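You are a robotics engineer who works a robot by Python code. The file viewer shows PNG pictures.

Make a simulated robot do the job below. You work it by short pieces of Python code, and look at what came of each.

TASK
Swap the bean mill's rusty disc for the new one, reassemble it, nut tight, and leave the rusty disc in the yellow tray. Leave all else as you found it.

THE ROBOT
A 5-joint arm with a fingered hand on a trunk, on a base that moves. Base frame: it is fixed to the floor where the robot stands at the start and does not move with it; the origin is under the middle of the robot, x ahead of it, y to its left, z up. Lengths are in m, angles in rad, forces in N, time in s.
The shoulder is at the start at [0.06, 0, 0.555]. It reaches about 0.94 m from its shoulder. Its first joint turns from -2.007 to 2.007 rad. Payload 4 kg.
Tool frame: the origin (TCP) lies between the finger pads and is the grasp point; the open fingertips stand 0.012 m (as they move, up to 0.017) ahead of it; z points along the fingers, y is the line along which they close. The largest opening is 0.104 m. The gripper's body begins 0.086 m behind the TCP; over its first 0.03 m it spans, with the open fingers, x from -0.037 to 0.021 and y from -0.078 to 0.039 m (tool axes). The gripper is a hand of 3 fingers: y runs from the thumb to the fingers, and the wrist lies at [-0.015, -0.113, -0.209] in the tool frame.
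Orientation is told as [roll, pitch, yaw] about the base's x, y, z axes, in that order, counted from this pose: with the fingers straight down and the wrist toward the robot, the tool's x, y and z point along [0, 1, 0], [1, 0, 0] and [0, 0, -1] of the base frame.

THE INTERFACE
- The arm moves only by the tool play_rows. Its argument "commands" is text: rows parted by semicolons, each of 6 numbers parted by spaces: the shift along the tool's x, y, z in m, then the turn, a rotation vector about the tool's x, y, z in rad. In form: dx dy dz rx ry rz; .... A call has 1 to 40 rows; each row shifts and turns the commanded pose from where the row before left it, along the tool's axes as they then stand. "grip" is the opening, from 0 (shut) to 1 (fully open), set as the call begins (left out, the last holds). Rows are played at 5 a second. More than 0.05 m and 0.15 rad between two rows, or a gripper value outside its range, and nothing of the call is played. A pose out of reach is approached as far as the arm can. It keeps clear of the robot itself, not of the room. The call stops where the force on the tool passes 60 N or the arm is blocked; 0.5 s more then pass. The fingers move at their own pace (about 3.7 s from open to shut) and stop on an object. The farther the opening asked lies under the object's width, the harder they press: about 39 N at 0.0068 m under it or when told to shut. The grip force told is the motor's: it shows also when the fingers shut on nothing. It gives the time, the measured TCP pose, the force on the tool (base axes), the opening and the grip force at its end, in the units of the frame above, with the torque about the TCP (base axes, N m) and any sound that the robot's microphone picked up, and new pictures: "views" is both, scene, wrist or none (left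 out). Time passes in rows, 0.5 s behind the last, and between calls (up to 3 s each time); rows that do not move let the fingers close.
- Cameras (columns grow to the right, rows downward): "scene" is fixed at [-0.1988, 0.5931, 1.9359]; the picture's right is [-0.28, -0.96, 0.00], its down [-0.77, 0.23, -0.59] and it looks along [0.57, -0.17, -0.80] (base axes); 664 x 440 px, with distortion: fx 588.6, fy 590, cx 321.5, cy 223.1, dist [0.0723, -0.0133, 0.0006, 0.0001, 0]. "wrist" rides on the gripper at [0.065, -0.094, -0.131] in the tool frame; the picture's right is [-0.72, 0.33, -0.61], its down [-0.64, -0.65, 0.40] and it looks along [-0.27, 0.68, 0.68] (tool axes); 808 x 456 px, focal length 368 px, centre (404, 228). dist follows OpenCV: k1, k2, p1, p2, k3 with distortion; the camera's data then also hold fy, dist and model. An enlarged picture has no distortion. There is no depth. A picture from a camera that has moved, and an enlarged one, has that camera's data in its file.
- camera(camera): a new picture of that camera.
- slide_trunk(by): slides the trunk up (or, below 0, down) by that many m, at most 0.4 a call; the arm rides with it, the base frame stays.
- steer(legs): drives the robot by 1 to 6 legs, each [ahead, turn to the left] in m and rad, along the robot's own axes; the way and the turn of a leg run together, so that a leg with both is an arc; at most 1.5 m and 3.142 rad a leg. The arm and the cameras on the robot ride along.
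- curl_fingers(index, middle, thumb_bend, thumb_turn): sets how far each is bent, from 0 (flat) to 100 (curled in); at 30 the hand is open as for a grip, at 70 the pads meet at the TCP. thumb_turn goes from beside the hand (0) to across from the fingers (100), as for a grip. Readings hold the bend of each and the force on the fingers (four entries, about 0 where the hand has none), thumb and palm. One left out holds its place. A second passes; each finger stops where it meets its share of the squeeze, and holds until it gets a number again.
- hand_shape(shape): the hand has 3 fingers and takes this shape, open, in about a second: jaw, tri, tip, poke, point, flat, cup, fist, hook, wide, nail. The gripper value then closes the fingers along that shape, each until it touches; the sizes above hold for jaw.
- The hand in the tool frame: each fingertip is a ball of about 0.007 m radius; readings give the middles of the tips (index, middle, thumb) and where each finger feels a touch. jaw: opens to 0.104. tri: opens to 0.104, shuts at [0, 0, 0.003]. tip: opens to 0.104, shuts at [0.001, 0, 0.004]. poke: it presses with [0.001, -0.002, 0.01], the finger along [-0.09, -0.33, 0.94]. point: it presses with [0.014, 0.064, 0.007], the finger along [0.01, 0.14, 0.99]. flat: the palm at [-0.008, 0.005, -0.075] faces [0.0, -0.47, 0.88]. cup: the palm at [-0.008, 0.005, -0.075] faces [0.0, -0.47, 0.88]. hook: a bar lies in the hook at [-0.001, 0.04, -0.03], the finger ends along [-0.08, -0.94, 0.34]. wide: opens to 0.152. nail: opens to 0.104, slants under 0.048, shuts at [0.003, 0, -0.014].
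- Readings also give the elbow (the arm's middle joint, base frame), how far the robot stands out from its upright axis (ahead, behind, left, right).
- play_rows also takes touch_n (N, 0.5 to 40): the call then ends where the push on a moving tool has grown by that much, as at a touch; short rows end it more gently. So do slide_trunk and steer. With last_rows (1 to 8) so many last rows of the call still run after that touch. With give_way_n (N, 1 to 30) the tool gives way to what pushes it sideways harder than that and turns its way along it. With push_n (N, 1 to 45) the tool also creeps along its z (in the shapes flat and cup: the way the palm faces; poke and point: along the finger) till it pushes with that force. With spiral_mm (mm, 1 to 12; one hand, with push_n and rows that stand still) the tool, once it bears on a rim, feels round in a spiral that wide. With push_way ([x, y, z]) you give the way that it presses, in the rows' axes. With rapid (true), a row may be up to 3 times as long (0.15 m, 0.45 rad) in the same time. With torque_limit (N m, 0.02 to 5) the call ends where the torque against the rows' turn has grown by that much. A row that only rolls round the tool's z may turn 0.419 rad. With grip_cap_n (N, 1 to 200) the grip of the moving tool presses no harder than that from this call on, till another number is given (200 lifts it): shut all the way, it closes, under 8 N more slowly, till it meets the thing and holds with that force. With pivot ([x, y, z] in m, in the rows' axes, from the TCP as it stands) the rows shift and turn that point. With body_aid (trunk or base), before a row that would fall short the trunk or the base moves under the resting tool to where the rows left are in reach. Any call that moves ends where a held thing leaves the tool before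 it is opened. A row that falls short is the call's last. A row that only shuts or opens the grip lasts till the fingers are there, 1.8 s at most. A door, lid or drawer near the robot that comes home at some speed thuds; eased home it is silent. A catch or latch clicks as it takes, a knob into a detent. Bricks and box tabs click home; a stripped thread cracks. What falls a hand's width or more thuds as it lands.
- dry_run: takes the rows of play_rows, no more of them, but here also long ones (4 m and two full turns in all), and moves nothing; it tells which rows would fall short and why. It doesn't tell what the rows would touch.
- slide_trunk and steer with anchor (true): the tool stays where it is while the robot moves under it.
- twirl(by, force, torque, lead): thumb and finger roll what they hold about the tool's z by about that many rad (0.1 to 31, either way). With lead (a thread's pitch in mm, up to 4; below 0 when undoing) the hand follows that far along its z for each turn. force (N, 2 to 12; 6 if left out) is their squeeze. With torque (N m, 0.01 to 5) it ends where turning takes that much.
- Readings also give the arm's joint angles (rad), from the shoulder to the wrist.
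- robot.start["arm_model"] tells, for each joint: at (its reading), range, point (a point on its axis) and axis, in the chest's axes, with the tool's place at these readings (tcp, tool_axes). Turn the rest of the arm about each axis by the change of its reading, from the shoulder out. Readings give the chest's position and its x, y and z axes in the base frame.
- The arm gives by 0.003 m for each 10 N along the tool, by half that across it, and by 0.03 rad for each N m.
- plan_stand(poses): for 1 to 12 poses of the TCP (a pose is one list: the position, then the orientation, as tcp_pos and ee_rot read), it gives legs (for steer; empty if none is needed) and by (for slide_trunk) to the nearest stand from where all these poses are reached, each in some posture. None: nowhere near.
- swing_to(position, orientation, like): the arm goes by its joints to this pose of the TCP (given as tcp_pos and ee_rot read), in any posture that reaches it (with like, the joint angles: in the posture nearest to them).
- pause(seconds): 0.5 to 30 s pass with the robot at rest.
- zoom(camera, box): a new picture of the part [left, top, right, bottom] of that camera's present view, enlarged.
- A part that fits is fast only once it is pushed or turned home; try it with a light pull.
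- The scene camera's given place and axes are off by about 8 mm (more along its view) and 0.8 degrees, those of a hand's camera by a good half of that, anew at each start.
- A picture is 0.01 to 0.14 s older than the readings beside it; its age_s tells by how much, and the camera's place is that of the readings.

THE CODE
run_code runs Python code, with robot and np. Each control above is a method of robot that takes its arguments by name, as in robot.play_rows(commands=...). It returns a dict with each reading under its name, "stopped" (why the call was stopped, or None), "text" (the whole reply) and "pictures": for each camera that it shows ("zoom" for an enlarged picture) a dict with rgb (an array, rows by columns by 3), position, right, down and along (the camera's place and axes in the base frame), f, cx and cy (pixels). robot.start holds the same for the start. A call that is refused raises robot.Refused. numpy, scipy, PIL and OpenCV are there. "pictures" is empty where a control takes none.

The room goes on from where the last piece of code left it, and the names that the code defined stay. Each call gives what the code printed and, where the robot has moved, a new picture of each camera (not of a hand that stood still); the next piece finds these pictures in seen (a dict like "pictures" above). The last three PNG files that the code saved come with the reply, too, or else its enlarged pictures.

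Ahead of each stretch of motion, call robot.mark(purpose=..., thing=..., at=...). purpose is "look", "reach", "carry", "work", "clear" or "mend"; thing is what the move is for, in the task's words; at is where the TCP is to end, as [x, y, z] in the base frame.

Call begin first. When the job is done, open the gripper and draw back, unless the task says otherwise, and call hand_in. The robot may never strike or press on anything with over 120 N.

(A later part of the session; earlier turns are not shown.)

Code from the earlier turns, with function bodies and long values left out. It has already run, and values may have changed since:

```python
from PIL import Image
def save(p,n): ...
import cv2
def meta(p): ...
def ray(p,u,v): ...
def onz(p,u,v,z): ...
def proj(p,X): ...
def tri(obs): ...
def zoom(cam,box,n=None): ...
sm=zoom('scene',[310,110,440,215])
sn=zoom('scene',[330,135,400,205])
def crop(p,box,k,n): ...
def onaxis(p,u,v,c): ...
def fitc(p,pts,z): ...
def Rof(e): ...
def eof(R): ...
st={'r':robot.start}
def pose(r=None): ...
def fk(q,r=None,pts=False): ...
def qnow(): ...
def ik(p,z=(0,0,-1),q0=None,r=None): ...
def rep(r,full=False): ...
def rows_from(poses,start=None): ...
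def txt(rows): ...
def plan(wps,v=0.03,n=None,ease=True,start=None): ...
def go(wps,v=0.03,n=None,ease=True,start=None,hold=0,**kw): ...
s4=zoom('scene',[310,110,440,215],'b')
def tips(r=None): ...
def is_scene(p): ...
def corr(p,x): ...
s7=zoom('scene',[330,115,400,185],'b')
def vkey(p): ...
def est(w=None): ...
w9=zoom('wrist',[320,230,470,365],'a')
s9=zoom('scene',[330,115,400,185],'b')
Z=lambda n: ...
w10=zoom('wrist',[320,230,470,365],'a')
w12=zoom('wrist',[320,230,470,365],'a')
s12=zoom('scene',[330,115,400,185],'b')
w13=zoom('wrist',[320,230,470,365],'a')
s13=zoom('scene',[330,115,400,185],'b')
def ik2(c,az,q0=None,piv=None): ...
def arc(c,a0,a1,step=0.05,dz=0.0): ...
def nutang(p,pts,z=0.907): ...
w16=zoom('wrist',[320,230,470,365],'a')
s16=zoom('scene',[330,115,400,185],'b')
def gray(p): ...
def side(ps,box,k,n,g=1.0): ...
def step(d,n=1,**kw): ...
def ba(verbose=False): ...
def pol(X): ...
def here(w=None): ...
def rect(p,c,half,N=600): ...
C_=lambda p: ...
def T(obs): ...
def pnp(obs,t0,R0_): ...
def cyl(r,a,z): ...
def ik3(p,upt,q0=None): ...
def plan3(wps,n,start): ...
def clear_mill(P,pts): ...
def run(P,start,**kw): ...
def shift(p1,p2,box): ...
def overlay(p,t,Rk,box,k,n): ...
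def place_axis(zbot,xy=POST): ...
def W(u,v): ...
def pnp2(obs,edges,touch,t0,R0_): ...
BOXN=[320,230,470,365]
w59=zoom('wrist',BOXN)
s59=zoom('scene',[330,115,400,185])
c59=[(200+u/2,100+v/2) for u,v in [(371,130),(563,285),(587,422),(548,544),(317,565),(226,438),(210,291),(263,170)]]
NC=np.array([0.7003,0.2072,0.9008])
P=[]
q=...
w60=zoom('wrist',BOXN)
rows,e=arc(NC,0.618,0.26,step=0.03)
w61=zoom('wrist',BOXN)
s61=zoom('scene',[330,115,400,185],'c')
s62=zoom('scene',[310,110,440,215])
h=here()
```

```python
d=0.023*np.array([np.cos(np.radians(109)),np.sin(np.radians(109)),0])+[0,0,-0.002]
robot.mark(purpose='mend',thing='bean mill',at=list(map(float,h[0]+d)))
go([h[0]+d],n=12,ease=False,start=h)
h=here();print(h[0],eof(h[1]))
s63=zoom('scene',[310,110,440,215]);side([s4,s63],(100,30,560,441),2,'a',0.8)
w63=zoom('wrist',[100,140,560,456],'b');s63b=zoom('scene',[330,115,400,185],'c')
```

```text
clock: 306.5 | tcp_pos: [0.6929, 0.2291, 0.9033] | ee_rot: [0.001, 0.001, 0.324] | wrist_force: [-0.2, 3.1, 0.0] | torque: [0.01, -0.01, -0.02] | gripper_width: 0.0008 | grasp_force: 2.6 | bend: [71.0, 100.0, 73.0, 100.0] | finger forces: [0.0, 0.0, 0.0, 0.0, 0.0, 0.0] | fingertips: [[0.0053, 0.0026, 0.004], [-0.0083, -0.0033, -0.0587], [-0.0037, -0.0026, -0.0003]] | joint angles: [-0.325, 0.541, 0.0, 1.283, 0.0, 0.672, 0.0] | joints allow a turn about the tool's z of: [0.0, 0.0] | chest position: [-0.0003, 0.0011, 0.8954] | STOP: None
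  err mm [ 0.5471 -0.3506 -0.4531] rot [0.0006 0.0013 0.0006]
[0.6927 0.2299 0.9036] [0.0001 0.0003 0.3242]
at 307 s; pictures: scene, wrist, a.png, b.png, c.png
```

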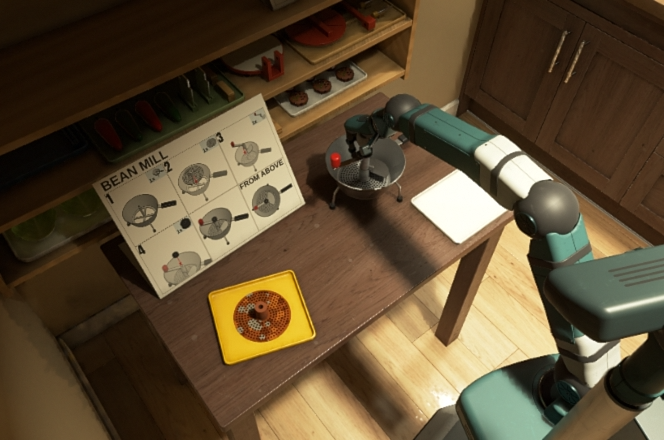

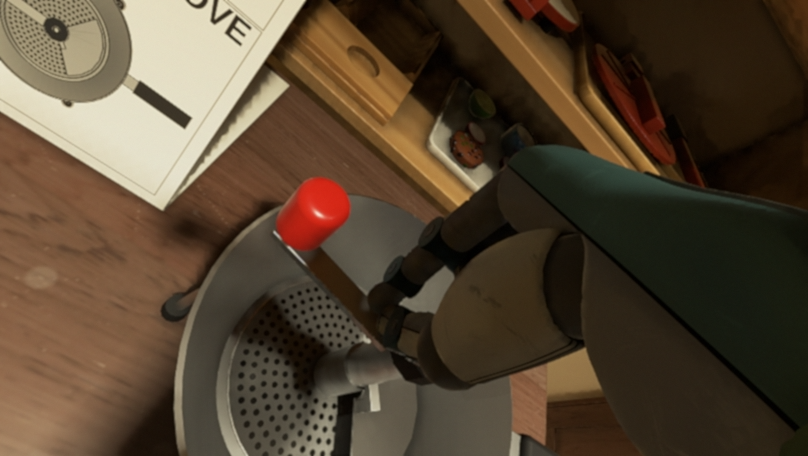

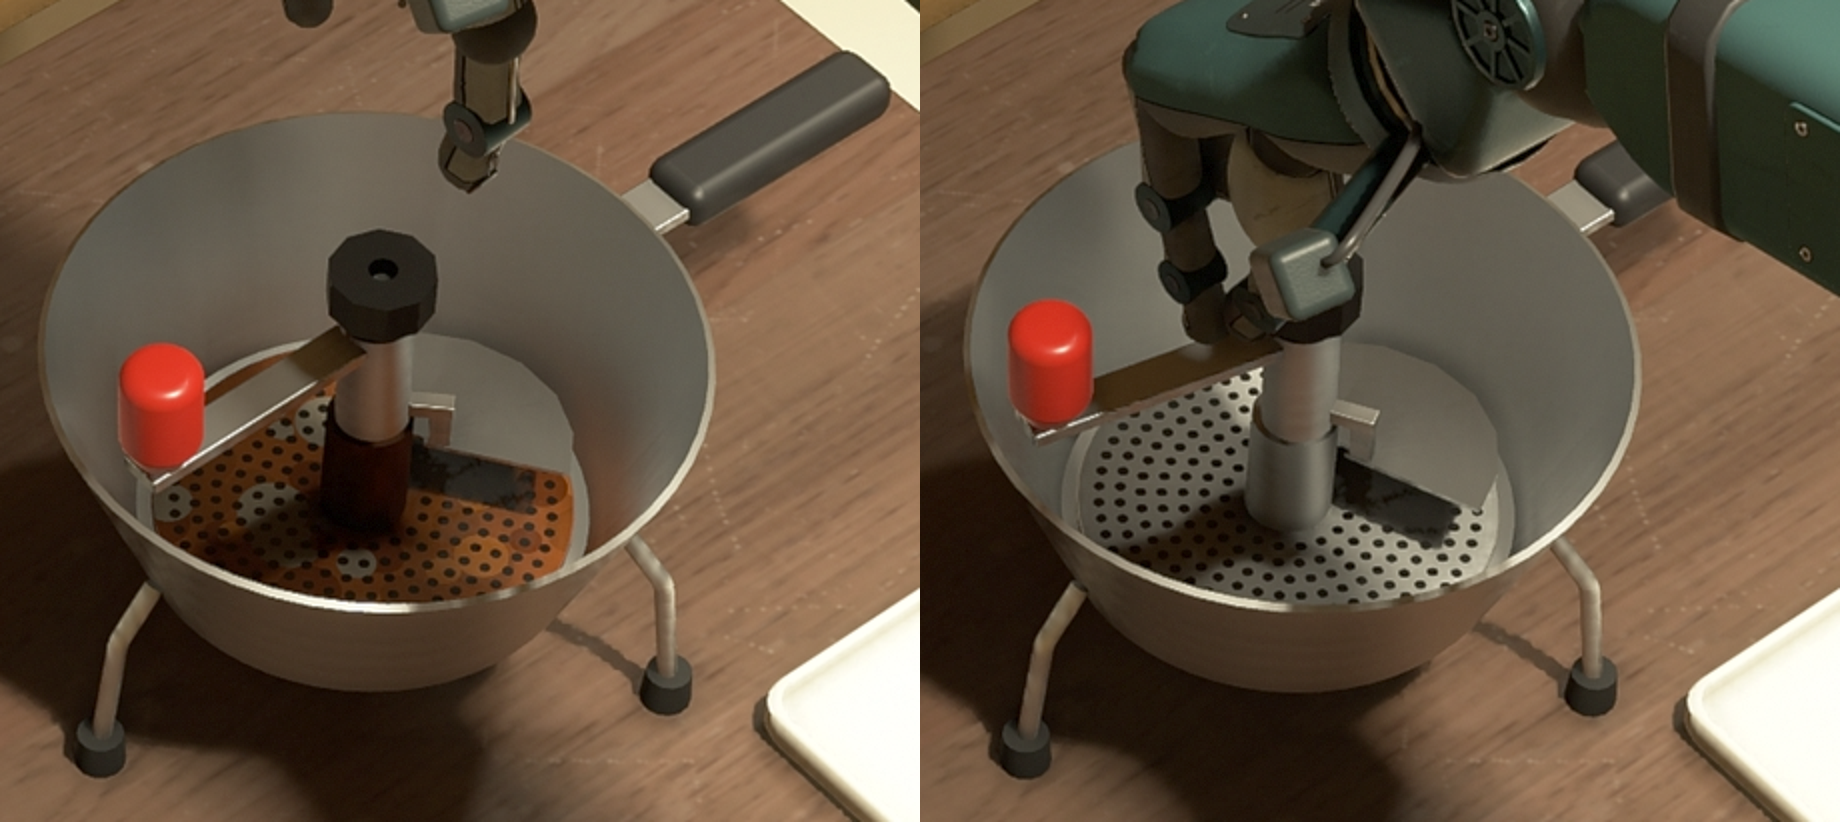

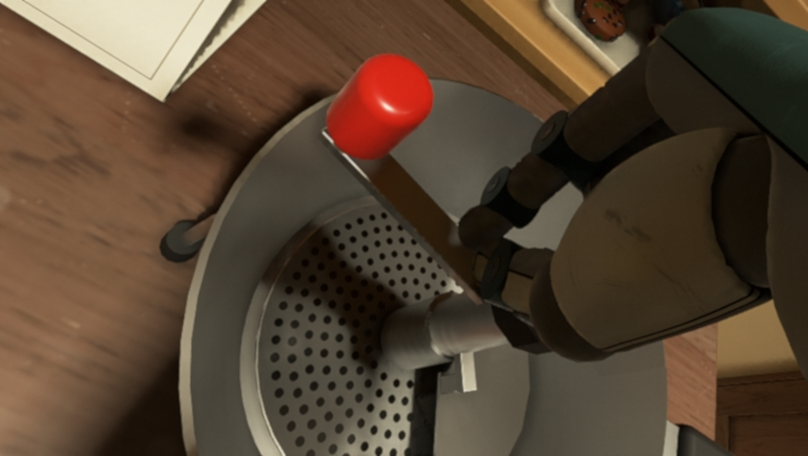

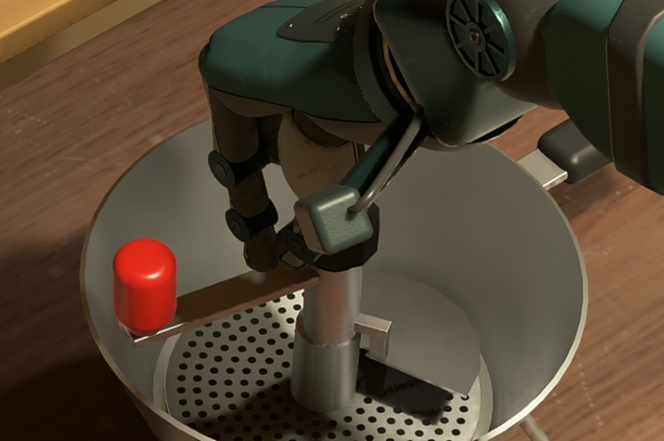

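```python
def rectnut(p,c,z,half=0.007,N=420):
    g=np.linspace(-half,half,N);e1=np.array([np.cos(-0.33),np.sin(-0.33),0]);e2=np.array([-e1[1],e1[0],0])
    X=np.r_[c,z]+g[None,:,None]*e1-g[:,None,None]*e2;uv=proj(C_(p),X).astype(np.float32)
    return cv2.remap(gray(p),uv[...,0],uv[...,1],cv2.INTER_CUBIC)
ims=[]
for nme,p,uv,z in (('w9',w9,(409,272),.9068),('w10',w10,(408,273),.9068),('w12',w12,(408,273),.9068),('w13',w13,(406,272),.9068),('w16',w16,(408,277),.908),('w59',w59,(402,278),.9068)):
    X=onz(C_(p),*uv,z);im=rectnut(p,X[:2],z);ims.append(im)
    b=cv2.GaussianBlur(im,(0,0),3);pk=np.percentile(b[180:240,110:160],50);top=np.median(b[180:240,30:70]);dk=np.median(b[180:240,240:300])
    pr=im[195:225].mean(0)
    def cross(a,b_,lv):
        s=pr[a:b_]-lv;i=np.where(s[:-1]*s[1:]<=0)[0][0];return a+i+s[i]/(s[i]-s[i+1])
    l=cross(70,130,(top+pr[115:125].mean())/2);m=cross(160,240,(pr[160:170].mean()+dk)/2);rr=cross(300,360,(pr[300:310].mean()+pr[355:375].mean())/2)
    v=X-C_(p)['position'];tn=np.hypot(*v[:2])/-v[2]
    print(nme,round(l,1),round(m,1),round(rr,1),'depth mm',round(((l+rr)/2-m+0.003/(0.014/419))*0.014/419/tn*1000,3))
Image.fromarray((255*(np.vstack([np.hstack(ims[:3]),np.hstack(ims[3:])]).clip(0,255)/255)**0.5).astype('uint8')).save('a.png')
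```

```text
w9 82.1 178.8 342.1 depth mm 4.834
w10 81.3 178.0 340.7 depth mm 4.834
w12 84.3 179.2 343.3 depth mm 4.896
w13 83.6 178.6 343.0 depth mm 4.911
w16 75.0 161.0 339.6 depth mm 5.391
w59 81.8 179.4 342.8 depth mm 4.905
at 307 s; pictures: a.png
```

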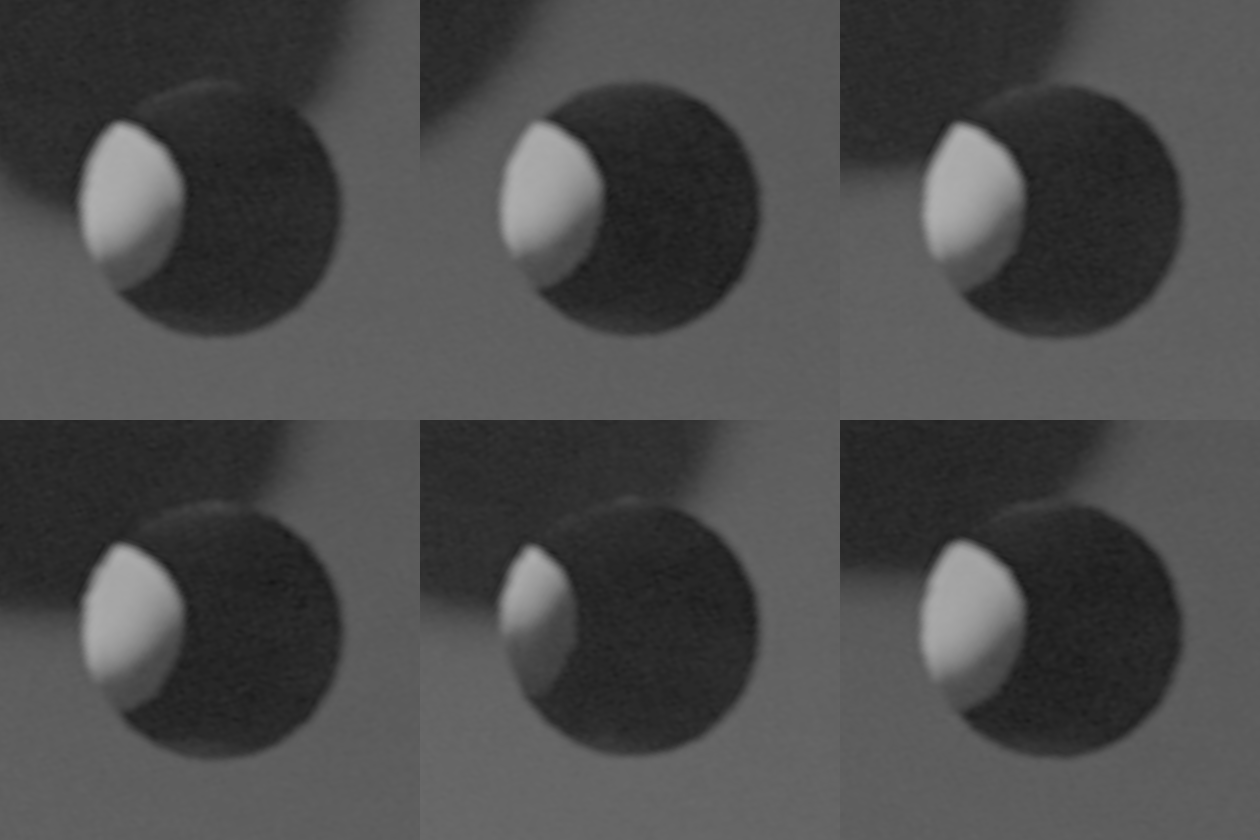

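```python
robot.mark(purpose='mend',thing='nut',at=[0.70,0.206,0.904])
h=here()
go([h[0]+[-0.001,0.003,0.012],[0.694,0.224,0.933],[0.6995,0.2062,0.938]],v=0.012,start=h)
rep(robot.hand_shape(shape='tri'))
h=here();print(h[0],eof(h[1]))
w64=zoom('wrist',[300,270,420,380]);side([w64],(200,50,600,420),2,'a',0.6);s64=zoom('scene',[330,115,400,185]);side([s7,s59,s64],(280,160,390,290),4,'b',0.6)
```

```text
clock: 308.3 | tcp_pos: [0.6989, 0.2056, 0.9382] | ee_rot: [0.0, -0.001, 0.287] | wrist_force: [0.5, 0.6, 0.5] | torque: [-0.01, 0.03, 0.02] | gripper_width: 0.0022 | grasp_force: 0.0 | bend: [67.0, 93.0, 68.0, 100.0] | finger forces: [0.0, 0.1, 0.1, 0.0, 0.0, 0.0] | fingertips: [[0.0027, 0.0075, 0.0049], [-0.0091, -0.0041, -0.0469], [-0.0021, -0.0083, 0.0018]] | joint angles: [-0.29, 0.518, 0.0, 1.223, 0.0, 0.752, 0.002] | joints allow a turn about the tool's z of: [0.0, 0.0] | chest position: [-0.0006, 0.0008, 0.8954] | STOP: None
  err mm [-0.6 -0.6  0.2] rot [ 0.0003 -0.001  -0.0003]
clock: 309.2 | tcp_pos: [0.6991, 0.2055, 0.938] | ee_rot: [0.0, -0.001, 0.287] | wrist_force: [-0.4, 0.3, -0.2] | torque: [-0.01, 0.03, 0.02] | gripper_width: 0.0941 | grasp_force: 0.1 | bend: [33.0, 33.0, 34.0, 98.0] | finger forces: [0.0, 0.0, 0.1, 0.0, 0.1, 0.0] | fingertips: [[0.008, 0.0569, 0.0027], [-0.0087, 0.0556, 0.0039], [0.0004, -0.0571, 0.0019]] | joint angles: [-0.29, 0.518, 0.0, 1.223, 0.0, 0.752, 0.002] | chest position: [-0.0005, 0.0008, 0.8954] | STOP: None
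[0.6978 0.206  0.9392] [-0.0002 -0.0023  0.2879]
at 311 s; pictures: scene, wrist, a.png, b.png
```

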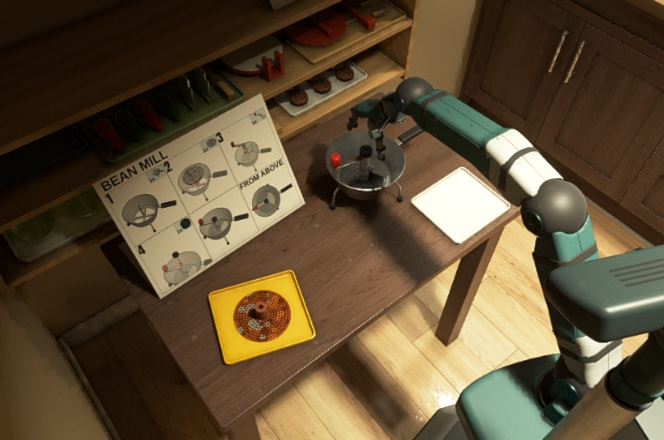

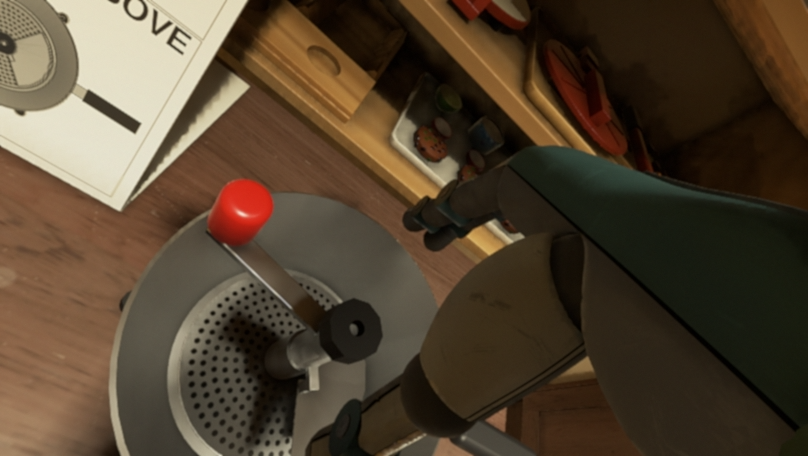

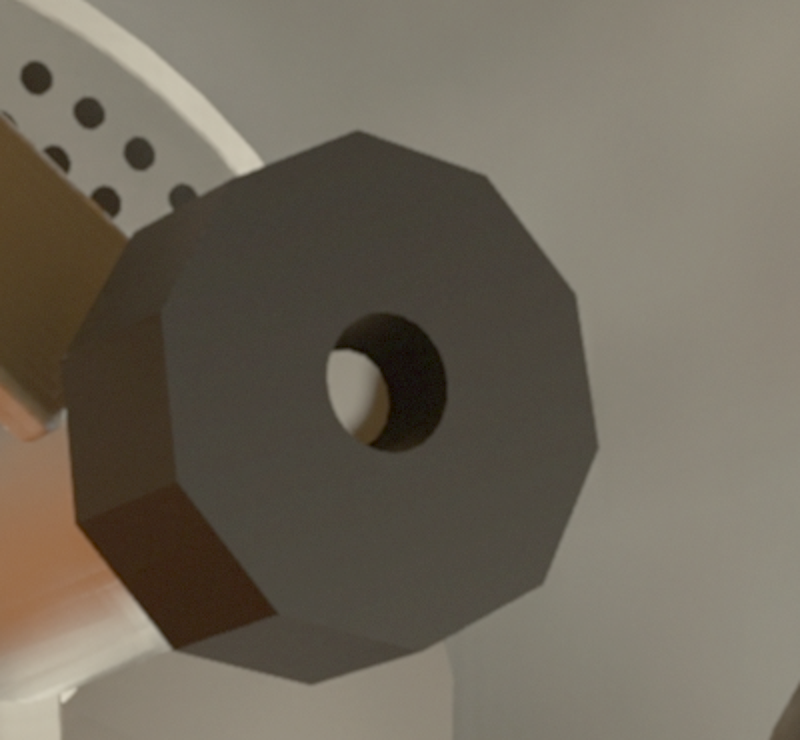

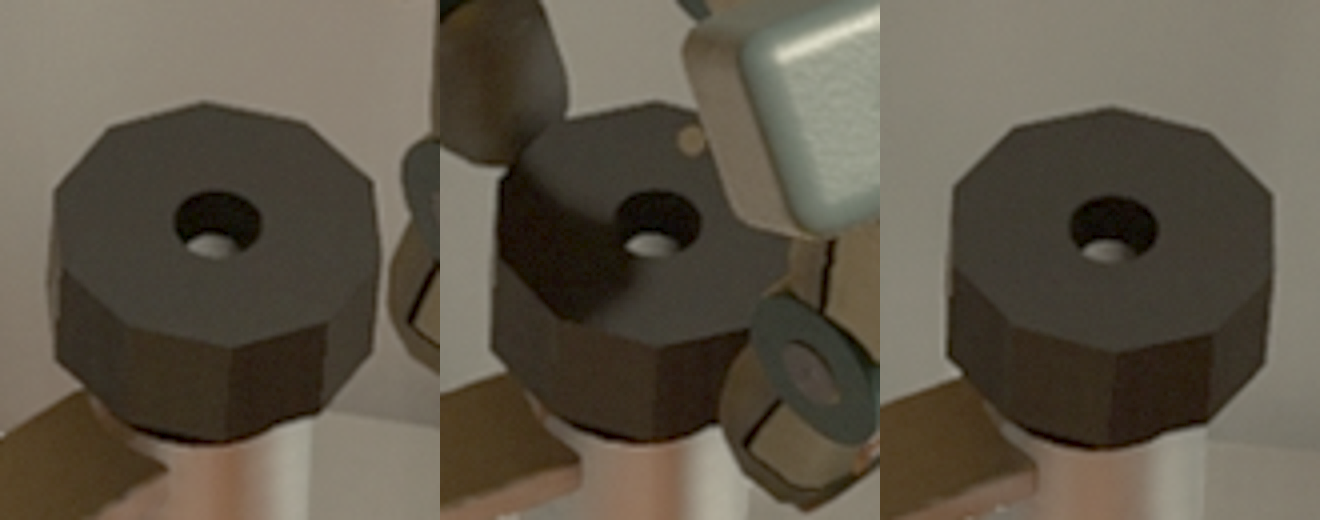

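```python
c64=[(200+u/2,50+v/2) for u,v in [(358,130),(486,175),(576,294),(598,447),(542,584),(415,651),(276,613),(175,481),(162,313),(235,178)]]
print(nutang(w64,c64,0.9068))
dd=onz(C_(s64),280+234/4,160+229/4,0.9068)-onz(C_(s64),280+218/4,160+224/4,0.9068);print(dd)
NC=np.r_[np.array([0.7002,0.2072])+dd[:2],0.9002];PIV=np.array([-0.0002,-0.0008,0.0038]);print(NC)
q=None;P=[]
for tt in np.linspace(0,1,10)[1:]:
    q,ps=ik2(NC+[0,0,0.035*(1-tt)],0.288+(0.61-0.288)*min(1,tt*1.4),q);P.append(ps)
run(P,h,grip=0.42)
rep(robot.play_rows(commands=Z(10),grip=0.0,grip_cap_n=22))
h=here();print(h[0],eof(h[1]))
w65=zoom('wrist',BOXN);side([w65],(200,100,600,456),2,'a',0.6);s65=zoom('scene',[310,110,440,215],'b')
```

```text
(array([0.7005, 0.2047]), np.float64(0.0162), np.float64(17.21616907208803))
[-0.001  -0.0012  0.    ]
[0.6992 0.206  0.9002]
max row 0.004556871824015994 0.06297549967449748
clock: 314.9 | tcp_pos: [0.7006, 0.2069, 0.9025] | ee_rot: [-0.231, 0.0, 0.606] | wrist_force: [0.1, -0.2, 0.0] | torque: [0.0, 0.03, -0.02] | gripper_width: 0.0425 | grasp_force: 0.1 | bend: [53.0, 53.0, 53.0, 100.0] | finger forces: [0.0, 0.0, 0.1, 0.0, 0.1, 0.0] | fingertips: [[0.0083, 0.0291, 0.0041], [-0.0091, 0.0291, 0.0033], [-0.0002, -0.0295, 0.0027]] | joint angles: [-0.309, 0.527, 0.0, 1.314, 0.0, 0.621, -0.372] | joints allow a turn about the tool's z of: [0.0, 0.0] | chest position: [-0.0004, 0.0008, 0.8954] | STOP: None
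  here [0.7007 0.2062 0.9029] err mm [ 1.5056 -1.0745 -0.918 ] rot [ 0.0026  0.002  -0.0056]
clock: 318.2 | tcp_pos: [0.7003, 0.2068, 0.9025] | ee_rot: [-0.231, 0.001, 0.603] | wrist_force: [-1.6, -0.4, -0.9] | mean force: [-1.2, -0.49, -0.03] | torque: [-0.03, 0.04, -0.04] | gripper_width: 0.0209 | grasp_force: 21.9 | bend: [62.0, 63.0, 59.0, 100.0] | finger forces: [9.1, 8.2, 0.0, 0.0, 19.4, 0.0] | fingertips: [[0.0091, 0.0167, 0.0038], [-0.0084, 0.0172, 0.0044], [0.001, -0.0225, 0.0038]] | touch: [[0.0079, 0.0121, 0.0038], [-0.0087, 0.0124, 0.0031], [-0.0003, -0.0171, 0.0032]] | joint angles: [-0.309, 0.527, 0.0, 1.314, 0.0, 0.621, -0.37] | joints allow a turn about the tool's z of: [0.0, 0.0] | chest position: [-0.0006, 0.0008, 0.8954] | STOP: None
[0.7004 0.2062 0.903 ] [-0.2305  0.0003  0.6025]
at 318 s; pictures: scene, wrist, a.png, b.png
```

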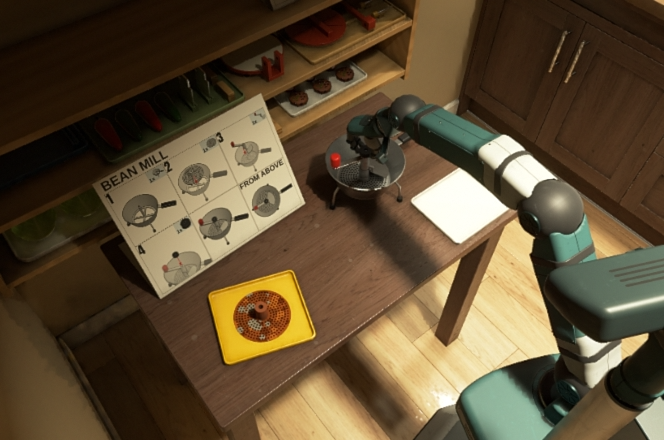

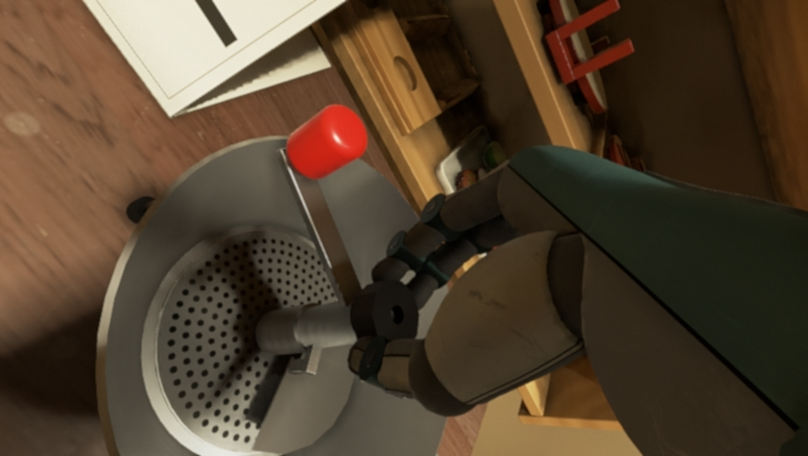

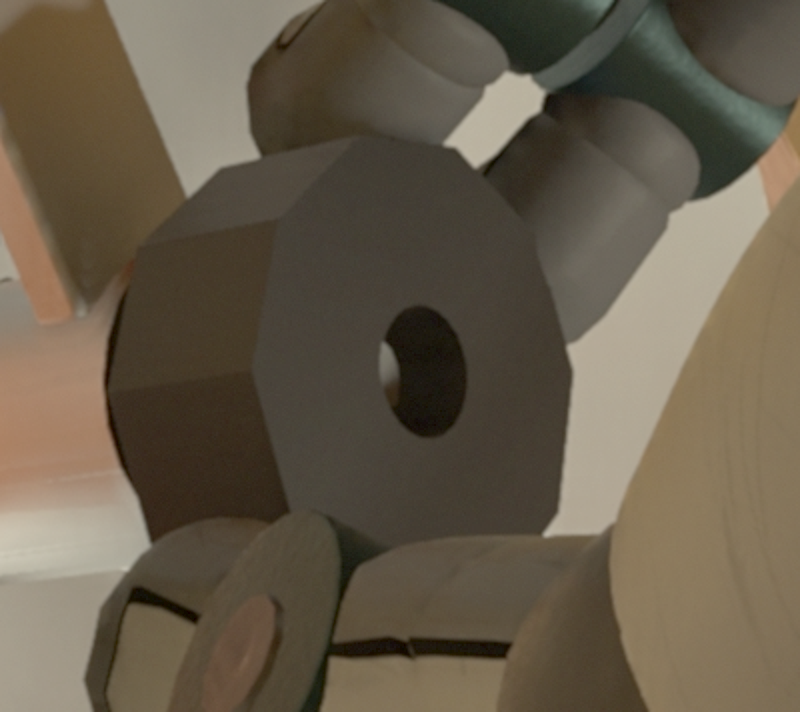

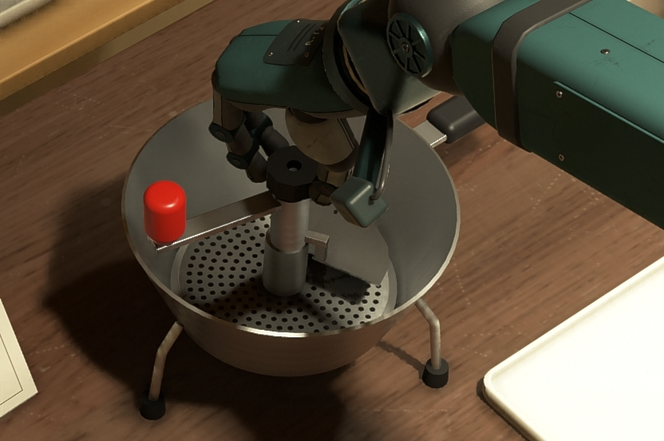

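```python
PIV=np.array([-0.0003,-0.0018,0.0035]);NCc=h[0]+h[1]@PIV
robot.mark(purpose='work',thing='nut',at=list(map(float,h[0])))
az=0.603
def stroke(da,dz=0.0,lim=0.45):
    global az
    rows,e=arc(NCc,az,az-da,step=0.03,dz=dz);r=rep(robot.play_rows(commands=txt(rows),torque_limit=lim));az-=da;return r
r=stroke(0.2,-0.0008)
print(r['touch'])
w66=zoom('wrist',BOXN);side([w66],(200,100,600,456),2,'a',0.6);s66=zoom('scene',[310,110,440,215],'b');print(shift(s65,s66,(130,370,180,430)),shift(s65,s66,(410,340,460,400)))
```

```text
clock: 320.1 | tcp_pos: [0.7014, 0.207, 0.9036] | ee_rot: [-0.085, 0.001, 0.409] | wrist_force: [0.2, 1.7, 0.6] | torque: [-0.06, -0.03, 0.2] | gripper_width: 0.0195 | grasp_force: 22.2 | bend: [64.0, 62.0, 59.0, 100.0] | finger forces: [8.8, 12.5, 0.0, 0.0, 20.0, 0.0] | fingertips: [[0.0091, 0.0152, 0.0044], [-0.0077, 0.0169, 0.0042], [-0.0033, -0.0223, 0.0027]] | touch: [[0.0068, 0.0115, 0.0034], [-0.0078, 0.0128, 0.004], [-0.0032, -0.0167, 0.0025]] | joint angles: [-0.297, 0.545, 0.0, 1.279, 0.0, 0.668, -0.141] | joints allow a turn about the tool's z of: [0.0, 0.0] | chest position: [-0.0006, 0.0009, 0.8954] | STOP: None
[[0.0068, 0.0115, 0.0034], [-0.0078, 0.0128, 0.004], [-0.0032, -0.0167, 0.0025]]
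(array([ 0.41, -0.08], dtype=float32), 0.943) (array([ 0.01, -0.01], dtype=float32), 1.0)
at 320 s; pictures: scene, wrist, a.png, b.png
```

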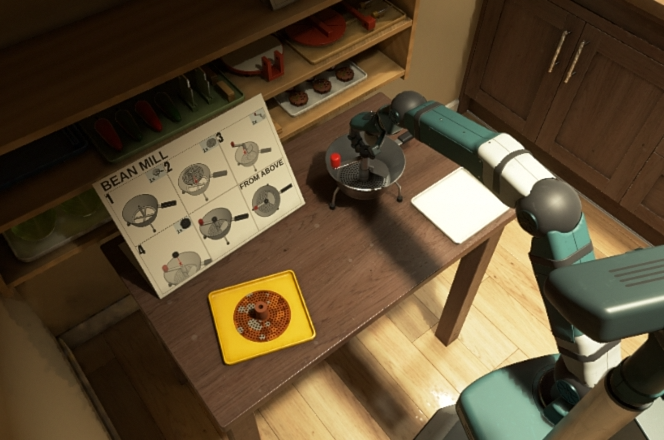

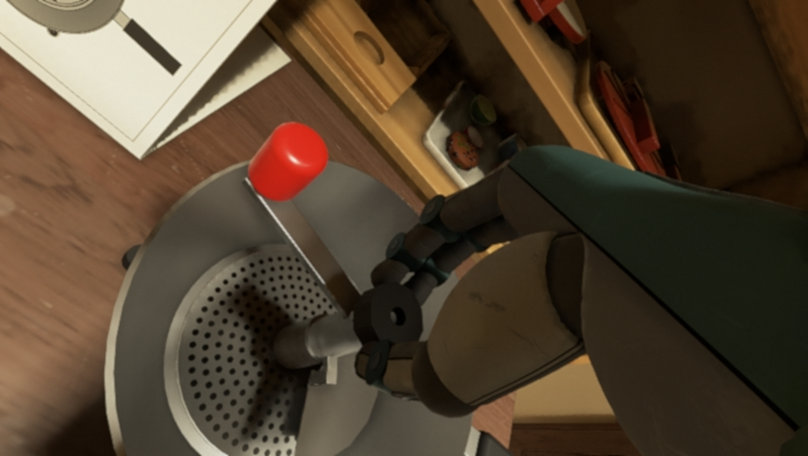

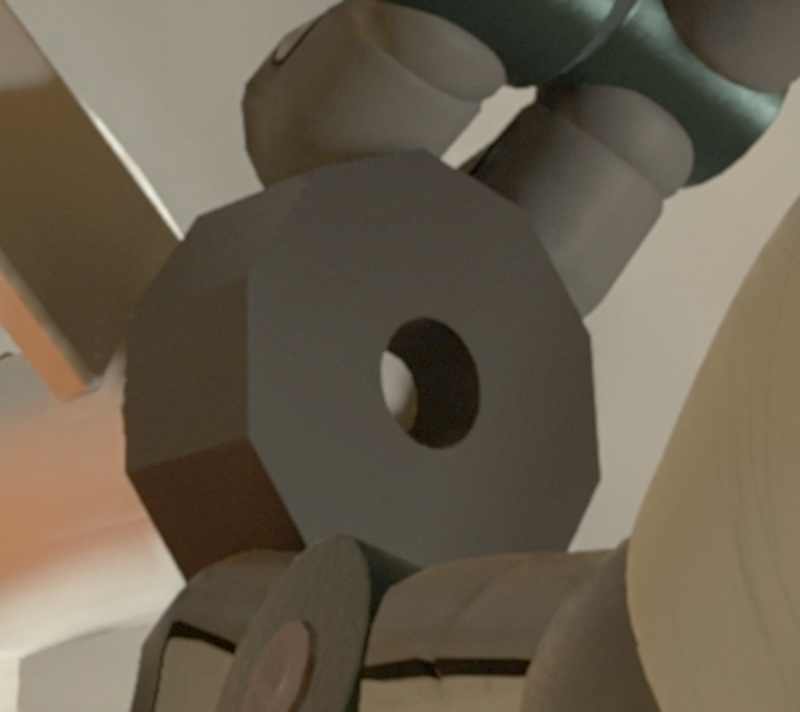

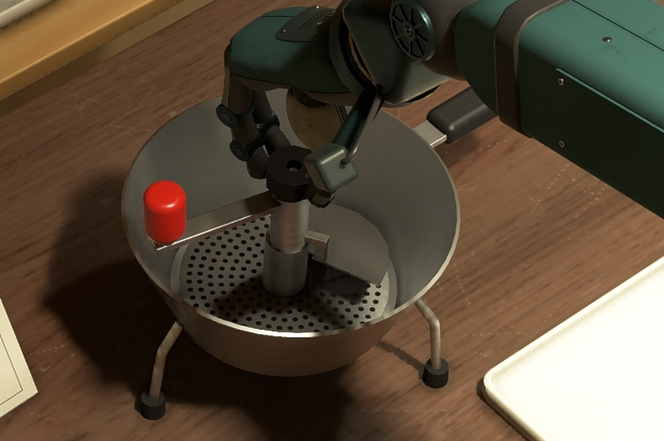

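```python
def stroke(da,d=(0,0,0),lim=0.3):
    global az
    rows,e=arc(NCc,az,az-da,step=0.03);R=pose()[1]
    rows=[r+np.r_[R.T@np.array(d)/len(rows),0,0,0] for r in rows]
    r=rep(robot.play_rows(commands=txt(rows),torque_limit=lim));az-=da;return r
r=stroke(0.12,(-0.0002,0.0009,-0.0015))
w67=zoom('wrist',BOXN);side([w67],(200,100,600,456),2,'a',0.6);s67=zoom('scene',[310,110,440,215],'b');print(shift(s65,s67,(130,370,180,430)),shift(s65,s67,(410,340,460,400)))
```

```text
clock: 321.5 | tcp_pos: [0.7014, 0.2072, 0.9031] | ee_rot: [-0.005, -0.001, 0.297] | wrist_force: [-1.2, 0.3, 2.9] | torque: [-0.05, -0.04, 0.31] | gripper_width: 0.0196 | grasp_force: 21.9 | bend: [64.0, 62.0, 59.0, 100.0] | finger forces: [9.9, 13.2, 0.0, 0.0, 21.2, 0.0] | fingertips: [[0.0097, 0.0146, 0.0039], [-0.0074, 0.0177, 0.0037], [-0.002, -0.0204, 0.0026]] | touch: [[0.0074, 0.0109, 0.0036], [-0.0071, 0.0136, 0.0032], [-0.0016, -0.0173, 0.0029]] | joint angles: [-0.291, 0.543, 0.0, 1.286, 0.0, 0.665, -0.007] | joints allow a turn about the tool's z of: [0.0, 0.0] | chest position: [-0.0008, 0.0007, 0.8954] | STOP: None
(array([ 0.38, -0.1 ], dtype=float32), 0.943) (array([-0.,  0.], dtype=float32), 1.0)
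at 322 s; pictures: scene, wrist, a.png, b.png
```

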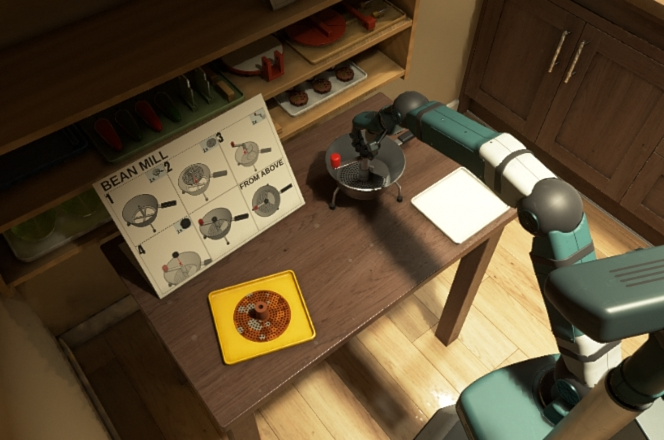

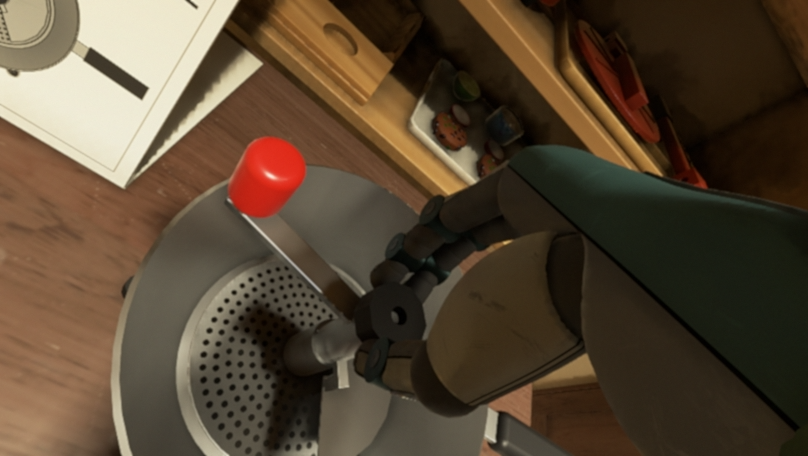

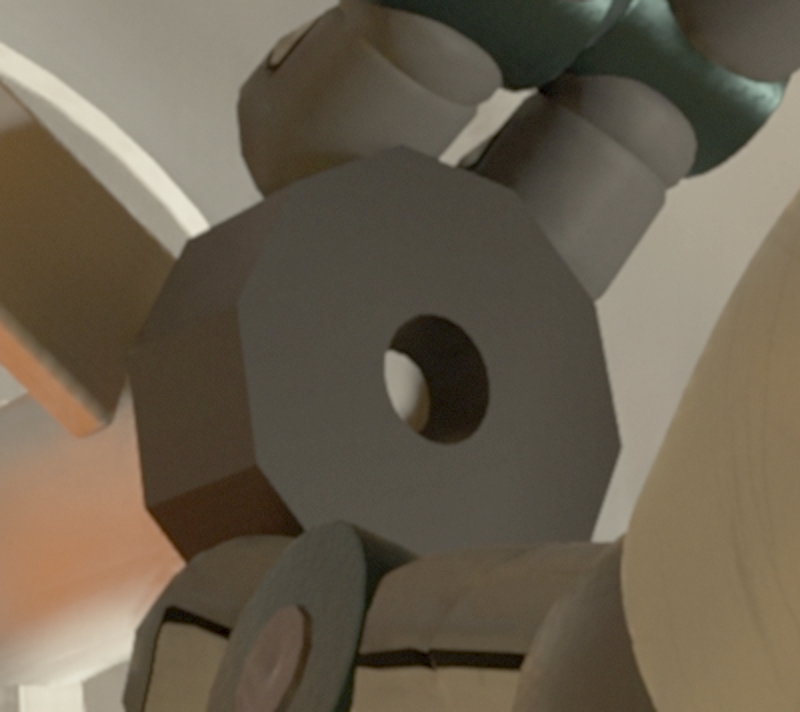

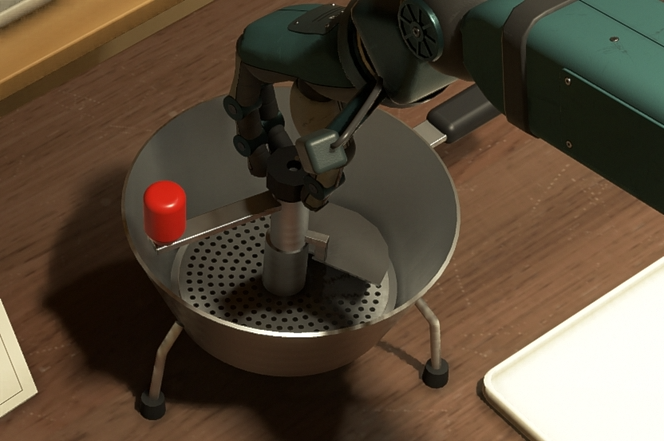

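```python
A2=lambda L:[(200+u/2,100+v/2) for u,v in L]
print(nutang(w66,A2([(422,149),(590,334),(599,479),(249,440),(248,278),(307,173)])),nutang(w67,A2([(401,145),(595,303),(621,446),(257,465),(239,305),(515,192)])))
r=stroke(0.13,(-0.0004,0.0004,-0.0006),lim=0.2)
w68=zoom('wrist',BOXN);side([w68],(200,100,600,456),2,'a',0.6);s68=zoom('scene',[310,110,440,215],'b');print(shift(s65,s68,(130,370,180,430)),shift(s65,s68,(410,340,460,400)))
```

```text
(array([0.6982, 0.206 ]), np.float64(0.016), np.float64(18.099134166388414)) (array([0.6988, 0.2054]), np.float64(0.0159), np.float64(17.236656099384444))
clock: 323.0 | tcp_pos: [0.7005, 0.2066, 0.9023] | ee_rot: [0.088, -0.004, 0.166] | wrist_force: [-0.8, -2.9, 2.4] | torque: [-0.06, -0.04, 0.39] | gripper_width: 0.0196 | grasp_force: 22.6 | bend: [64.0, 62.0, 59.0, 100.0] | finger forces: [11.8, 13.9, 0.1, 0.0, 22.0, 0.0] | fingertips: [[0.0097, 0.0146, 0.0039], [-0.0074, 0.0177, 0.0037], [-0.0009, -0.0208, 0.0033]] | touch: [[0.007, 0.0112, 0.0034], [-0.0061, 0.0139, 0.0035], [-0.0012, -0.0171, 0.0037]] | joint angles: [-0.284, 0.531, 0.0, 1.312, 0.0, 0.644, 0.147] | joints allow a turn about the tool's z of: [0.0, 0.0] | chest position: [-0.0007, 0.0005, 0.8954] | STOP: None
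(array([ 0.37, -0.09], dtype=float32), 0.943) (array([0., 0.], dtype=float32), 0.998)
at 323 s; pictures: scene, wrist, a.png, b.png
```

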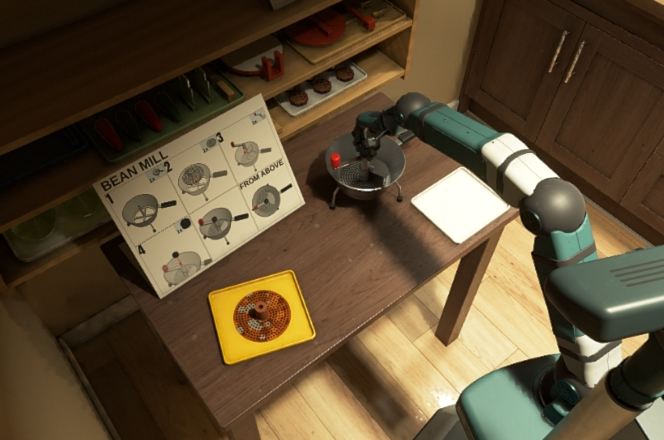

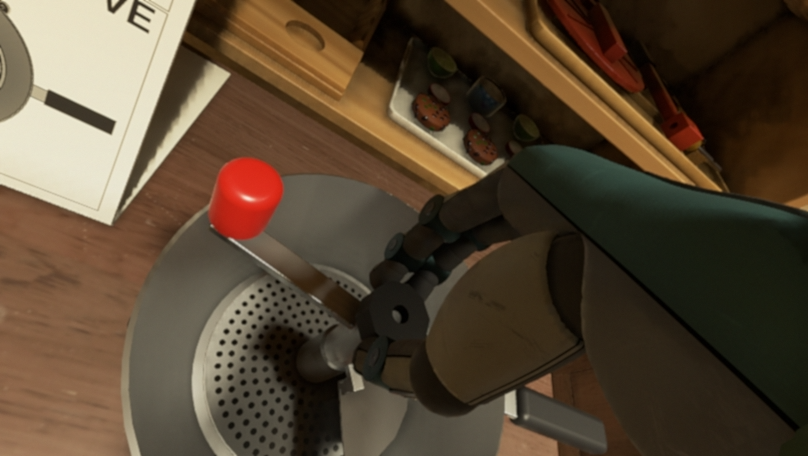

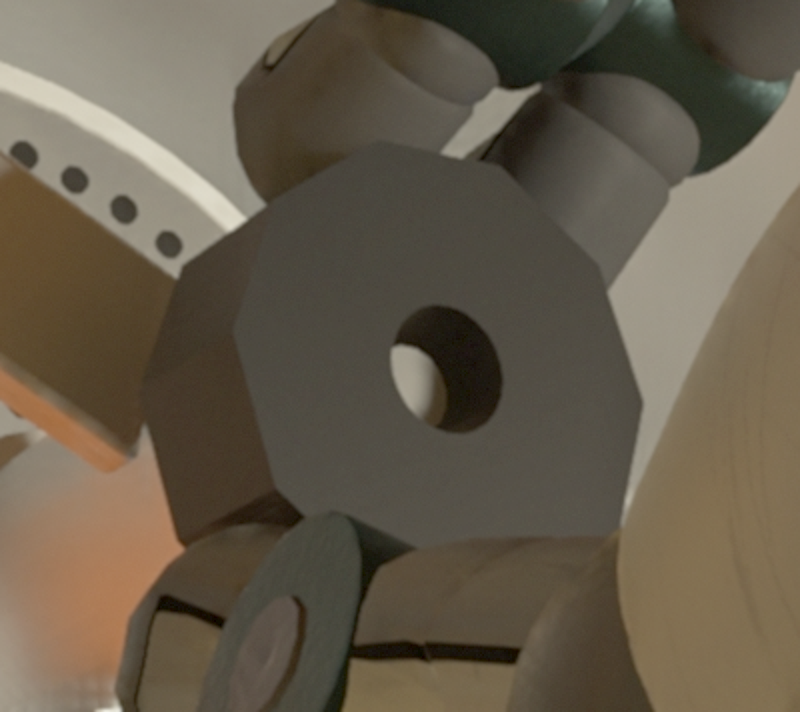

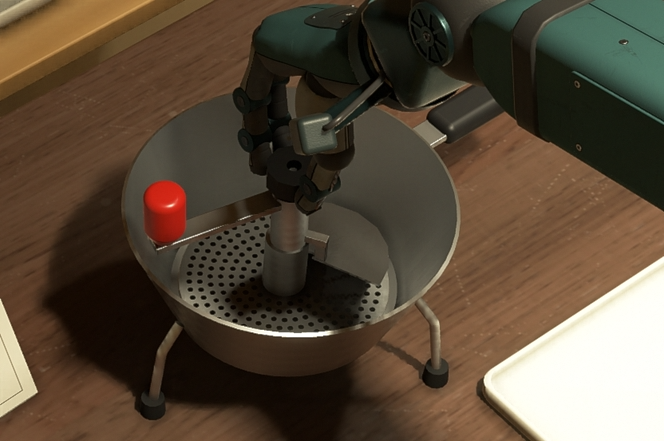

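```python
print(nutang(w68,A2([(378,141),(498,165),(598,264),(642,403),(276,491),(234,331),(268,204)])))
```

```text
(array([0.6998, 0.2057]), np.float64(0.0162), np.float64(17.740282661001135))
at 323 s; pictures: none, as the robot has not moved
```

```python
robot.mark(purpose='clear',thing='nut',at=[0.52,0.12,1.05])
rep(robot.play_rows(commands=Z(1),grip=0.45))
h=here();print(st['r']['finger forces'])
assert max(st['r']['finger forces'])<1
go([np.r_[h[0]+[0,0,0.04],h[1][:,2]],[0.66,0.19,1.0],[0.52,0.12,1.05]],v=0.028,start=h,grip=1.0)
sF=zoom('scene',[310,110,440,215]);side([sm,sF],(100,30,560,441),2,'a',0.8);sFy=zoom('scene',[195,255,330,375],'b');sFn=zoom('scene',[330,135,400,205]);side([sn,sFn],(250,45,430,305),3,'c',0.7)
```

```text
clock: 324.3 | tcp_pos: [0.7008, 0.2064, 0.8996] | ee_rot: [0.095, 0.002, 0.156] | wrist_force: [-0.7, 0.5, -0.1] | mean force: [-0.12, -0.58, 1.06] | torque: [0.0, 0.01, -0.04] | gripper_width: 0.0479 | grasp_force: 0.1 | bend: [52.0, 52.0, 51.0, 100.0] | finger forces: [0.0, 0.0, 0.0, 0.1, 0.0, 0.0] | fingertips: [[0.0074, 0.0319, 0.004], [-0.0082, 0.0314, 0.0037], [-0.0003, -0.0312, 0.0036]] | joint angles: [-0.281, 0.532, 0.0, 1.314, 0.0, 0.644, 0.155] | joints allow a turn about the tool's z of: [0.0, 0.0] | chest position: [-0.0004, 0.0008, 0.8954] | STOP: None
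[0.0, 0.0, 0.0, 0.1, 0.0, 0.0]
clock: 327.5 | tcp_pos: [0.5188, 0.1199, 1.0505] | ee_rot: [-0.001, -0.004, 0.22] | wrist_force: [0.5, -0.3, -0.1] | torque: [0.02, 0.0, 0.01] | gripper_width: 0.0978 | grasp_force: 0.2 | bend: [31.0, 30.0, 34.0, 98.0] | finger forces: [0.1, 0.0, 0.0, 0.0, 0.0, 0.0] | fingertips: [[0.008, 0.0555, 0.0042], [-0.0074, 0.059, 0.0036], [0.0003, -0.0595, 0.0016]] | joint angles: [-0.222, -0.096, 0.0, 1.705, 0.0, 0.883, 0.002] | joints allow a turn about the tool's z of: [0.0, 0.0] | chest position: [-0.0005, 0.0008, 0.8954] | STOP: None
  err mm [-1.2 -0.1  0.5] rot [-0.0001 -0.0041 -0.0017]
at 330 s; pictures: scene, wrist, a.png, b.png, c.png
```

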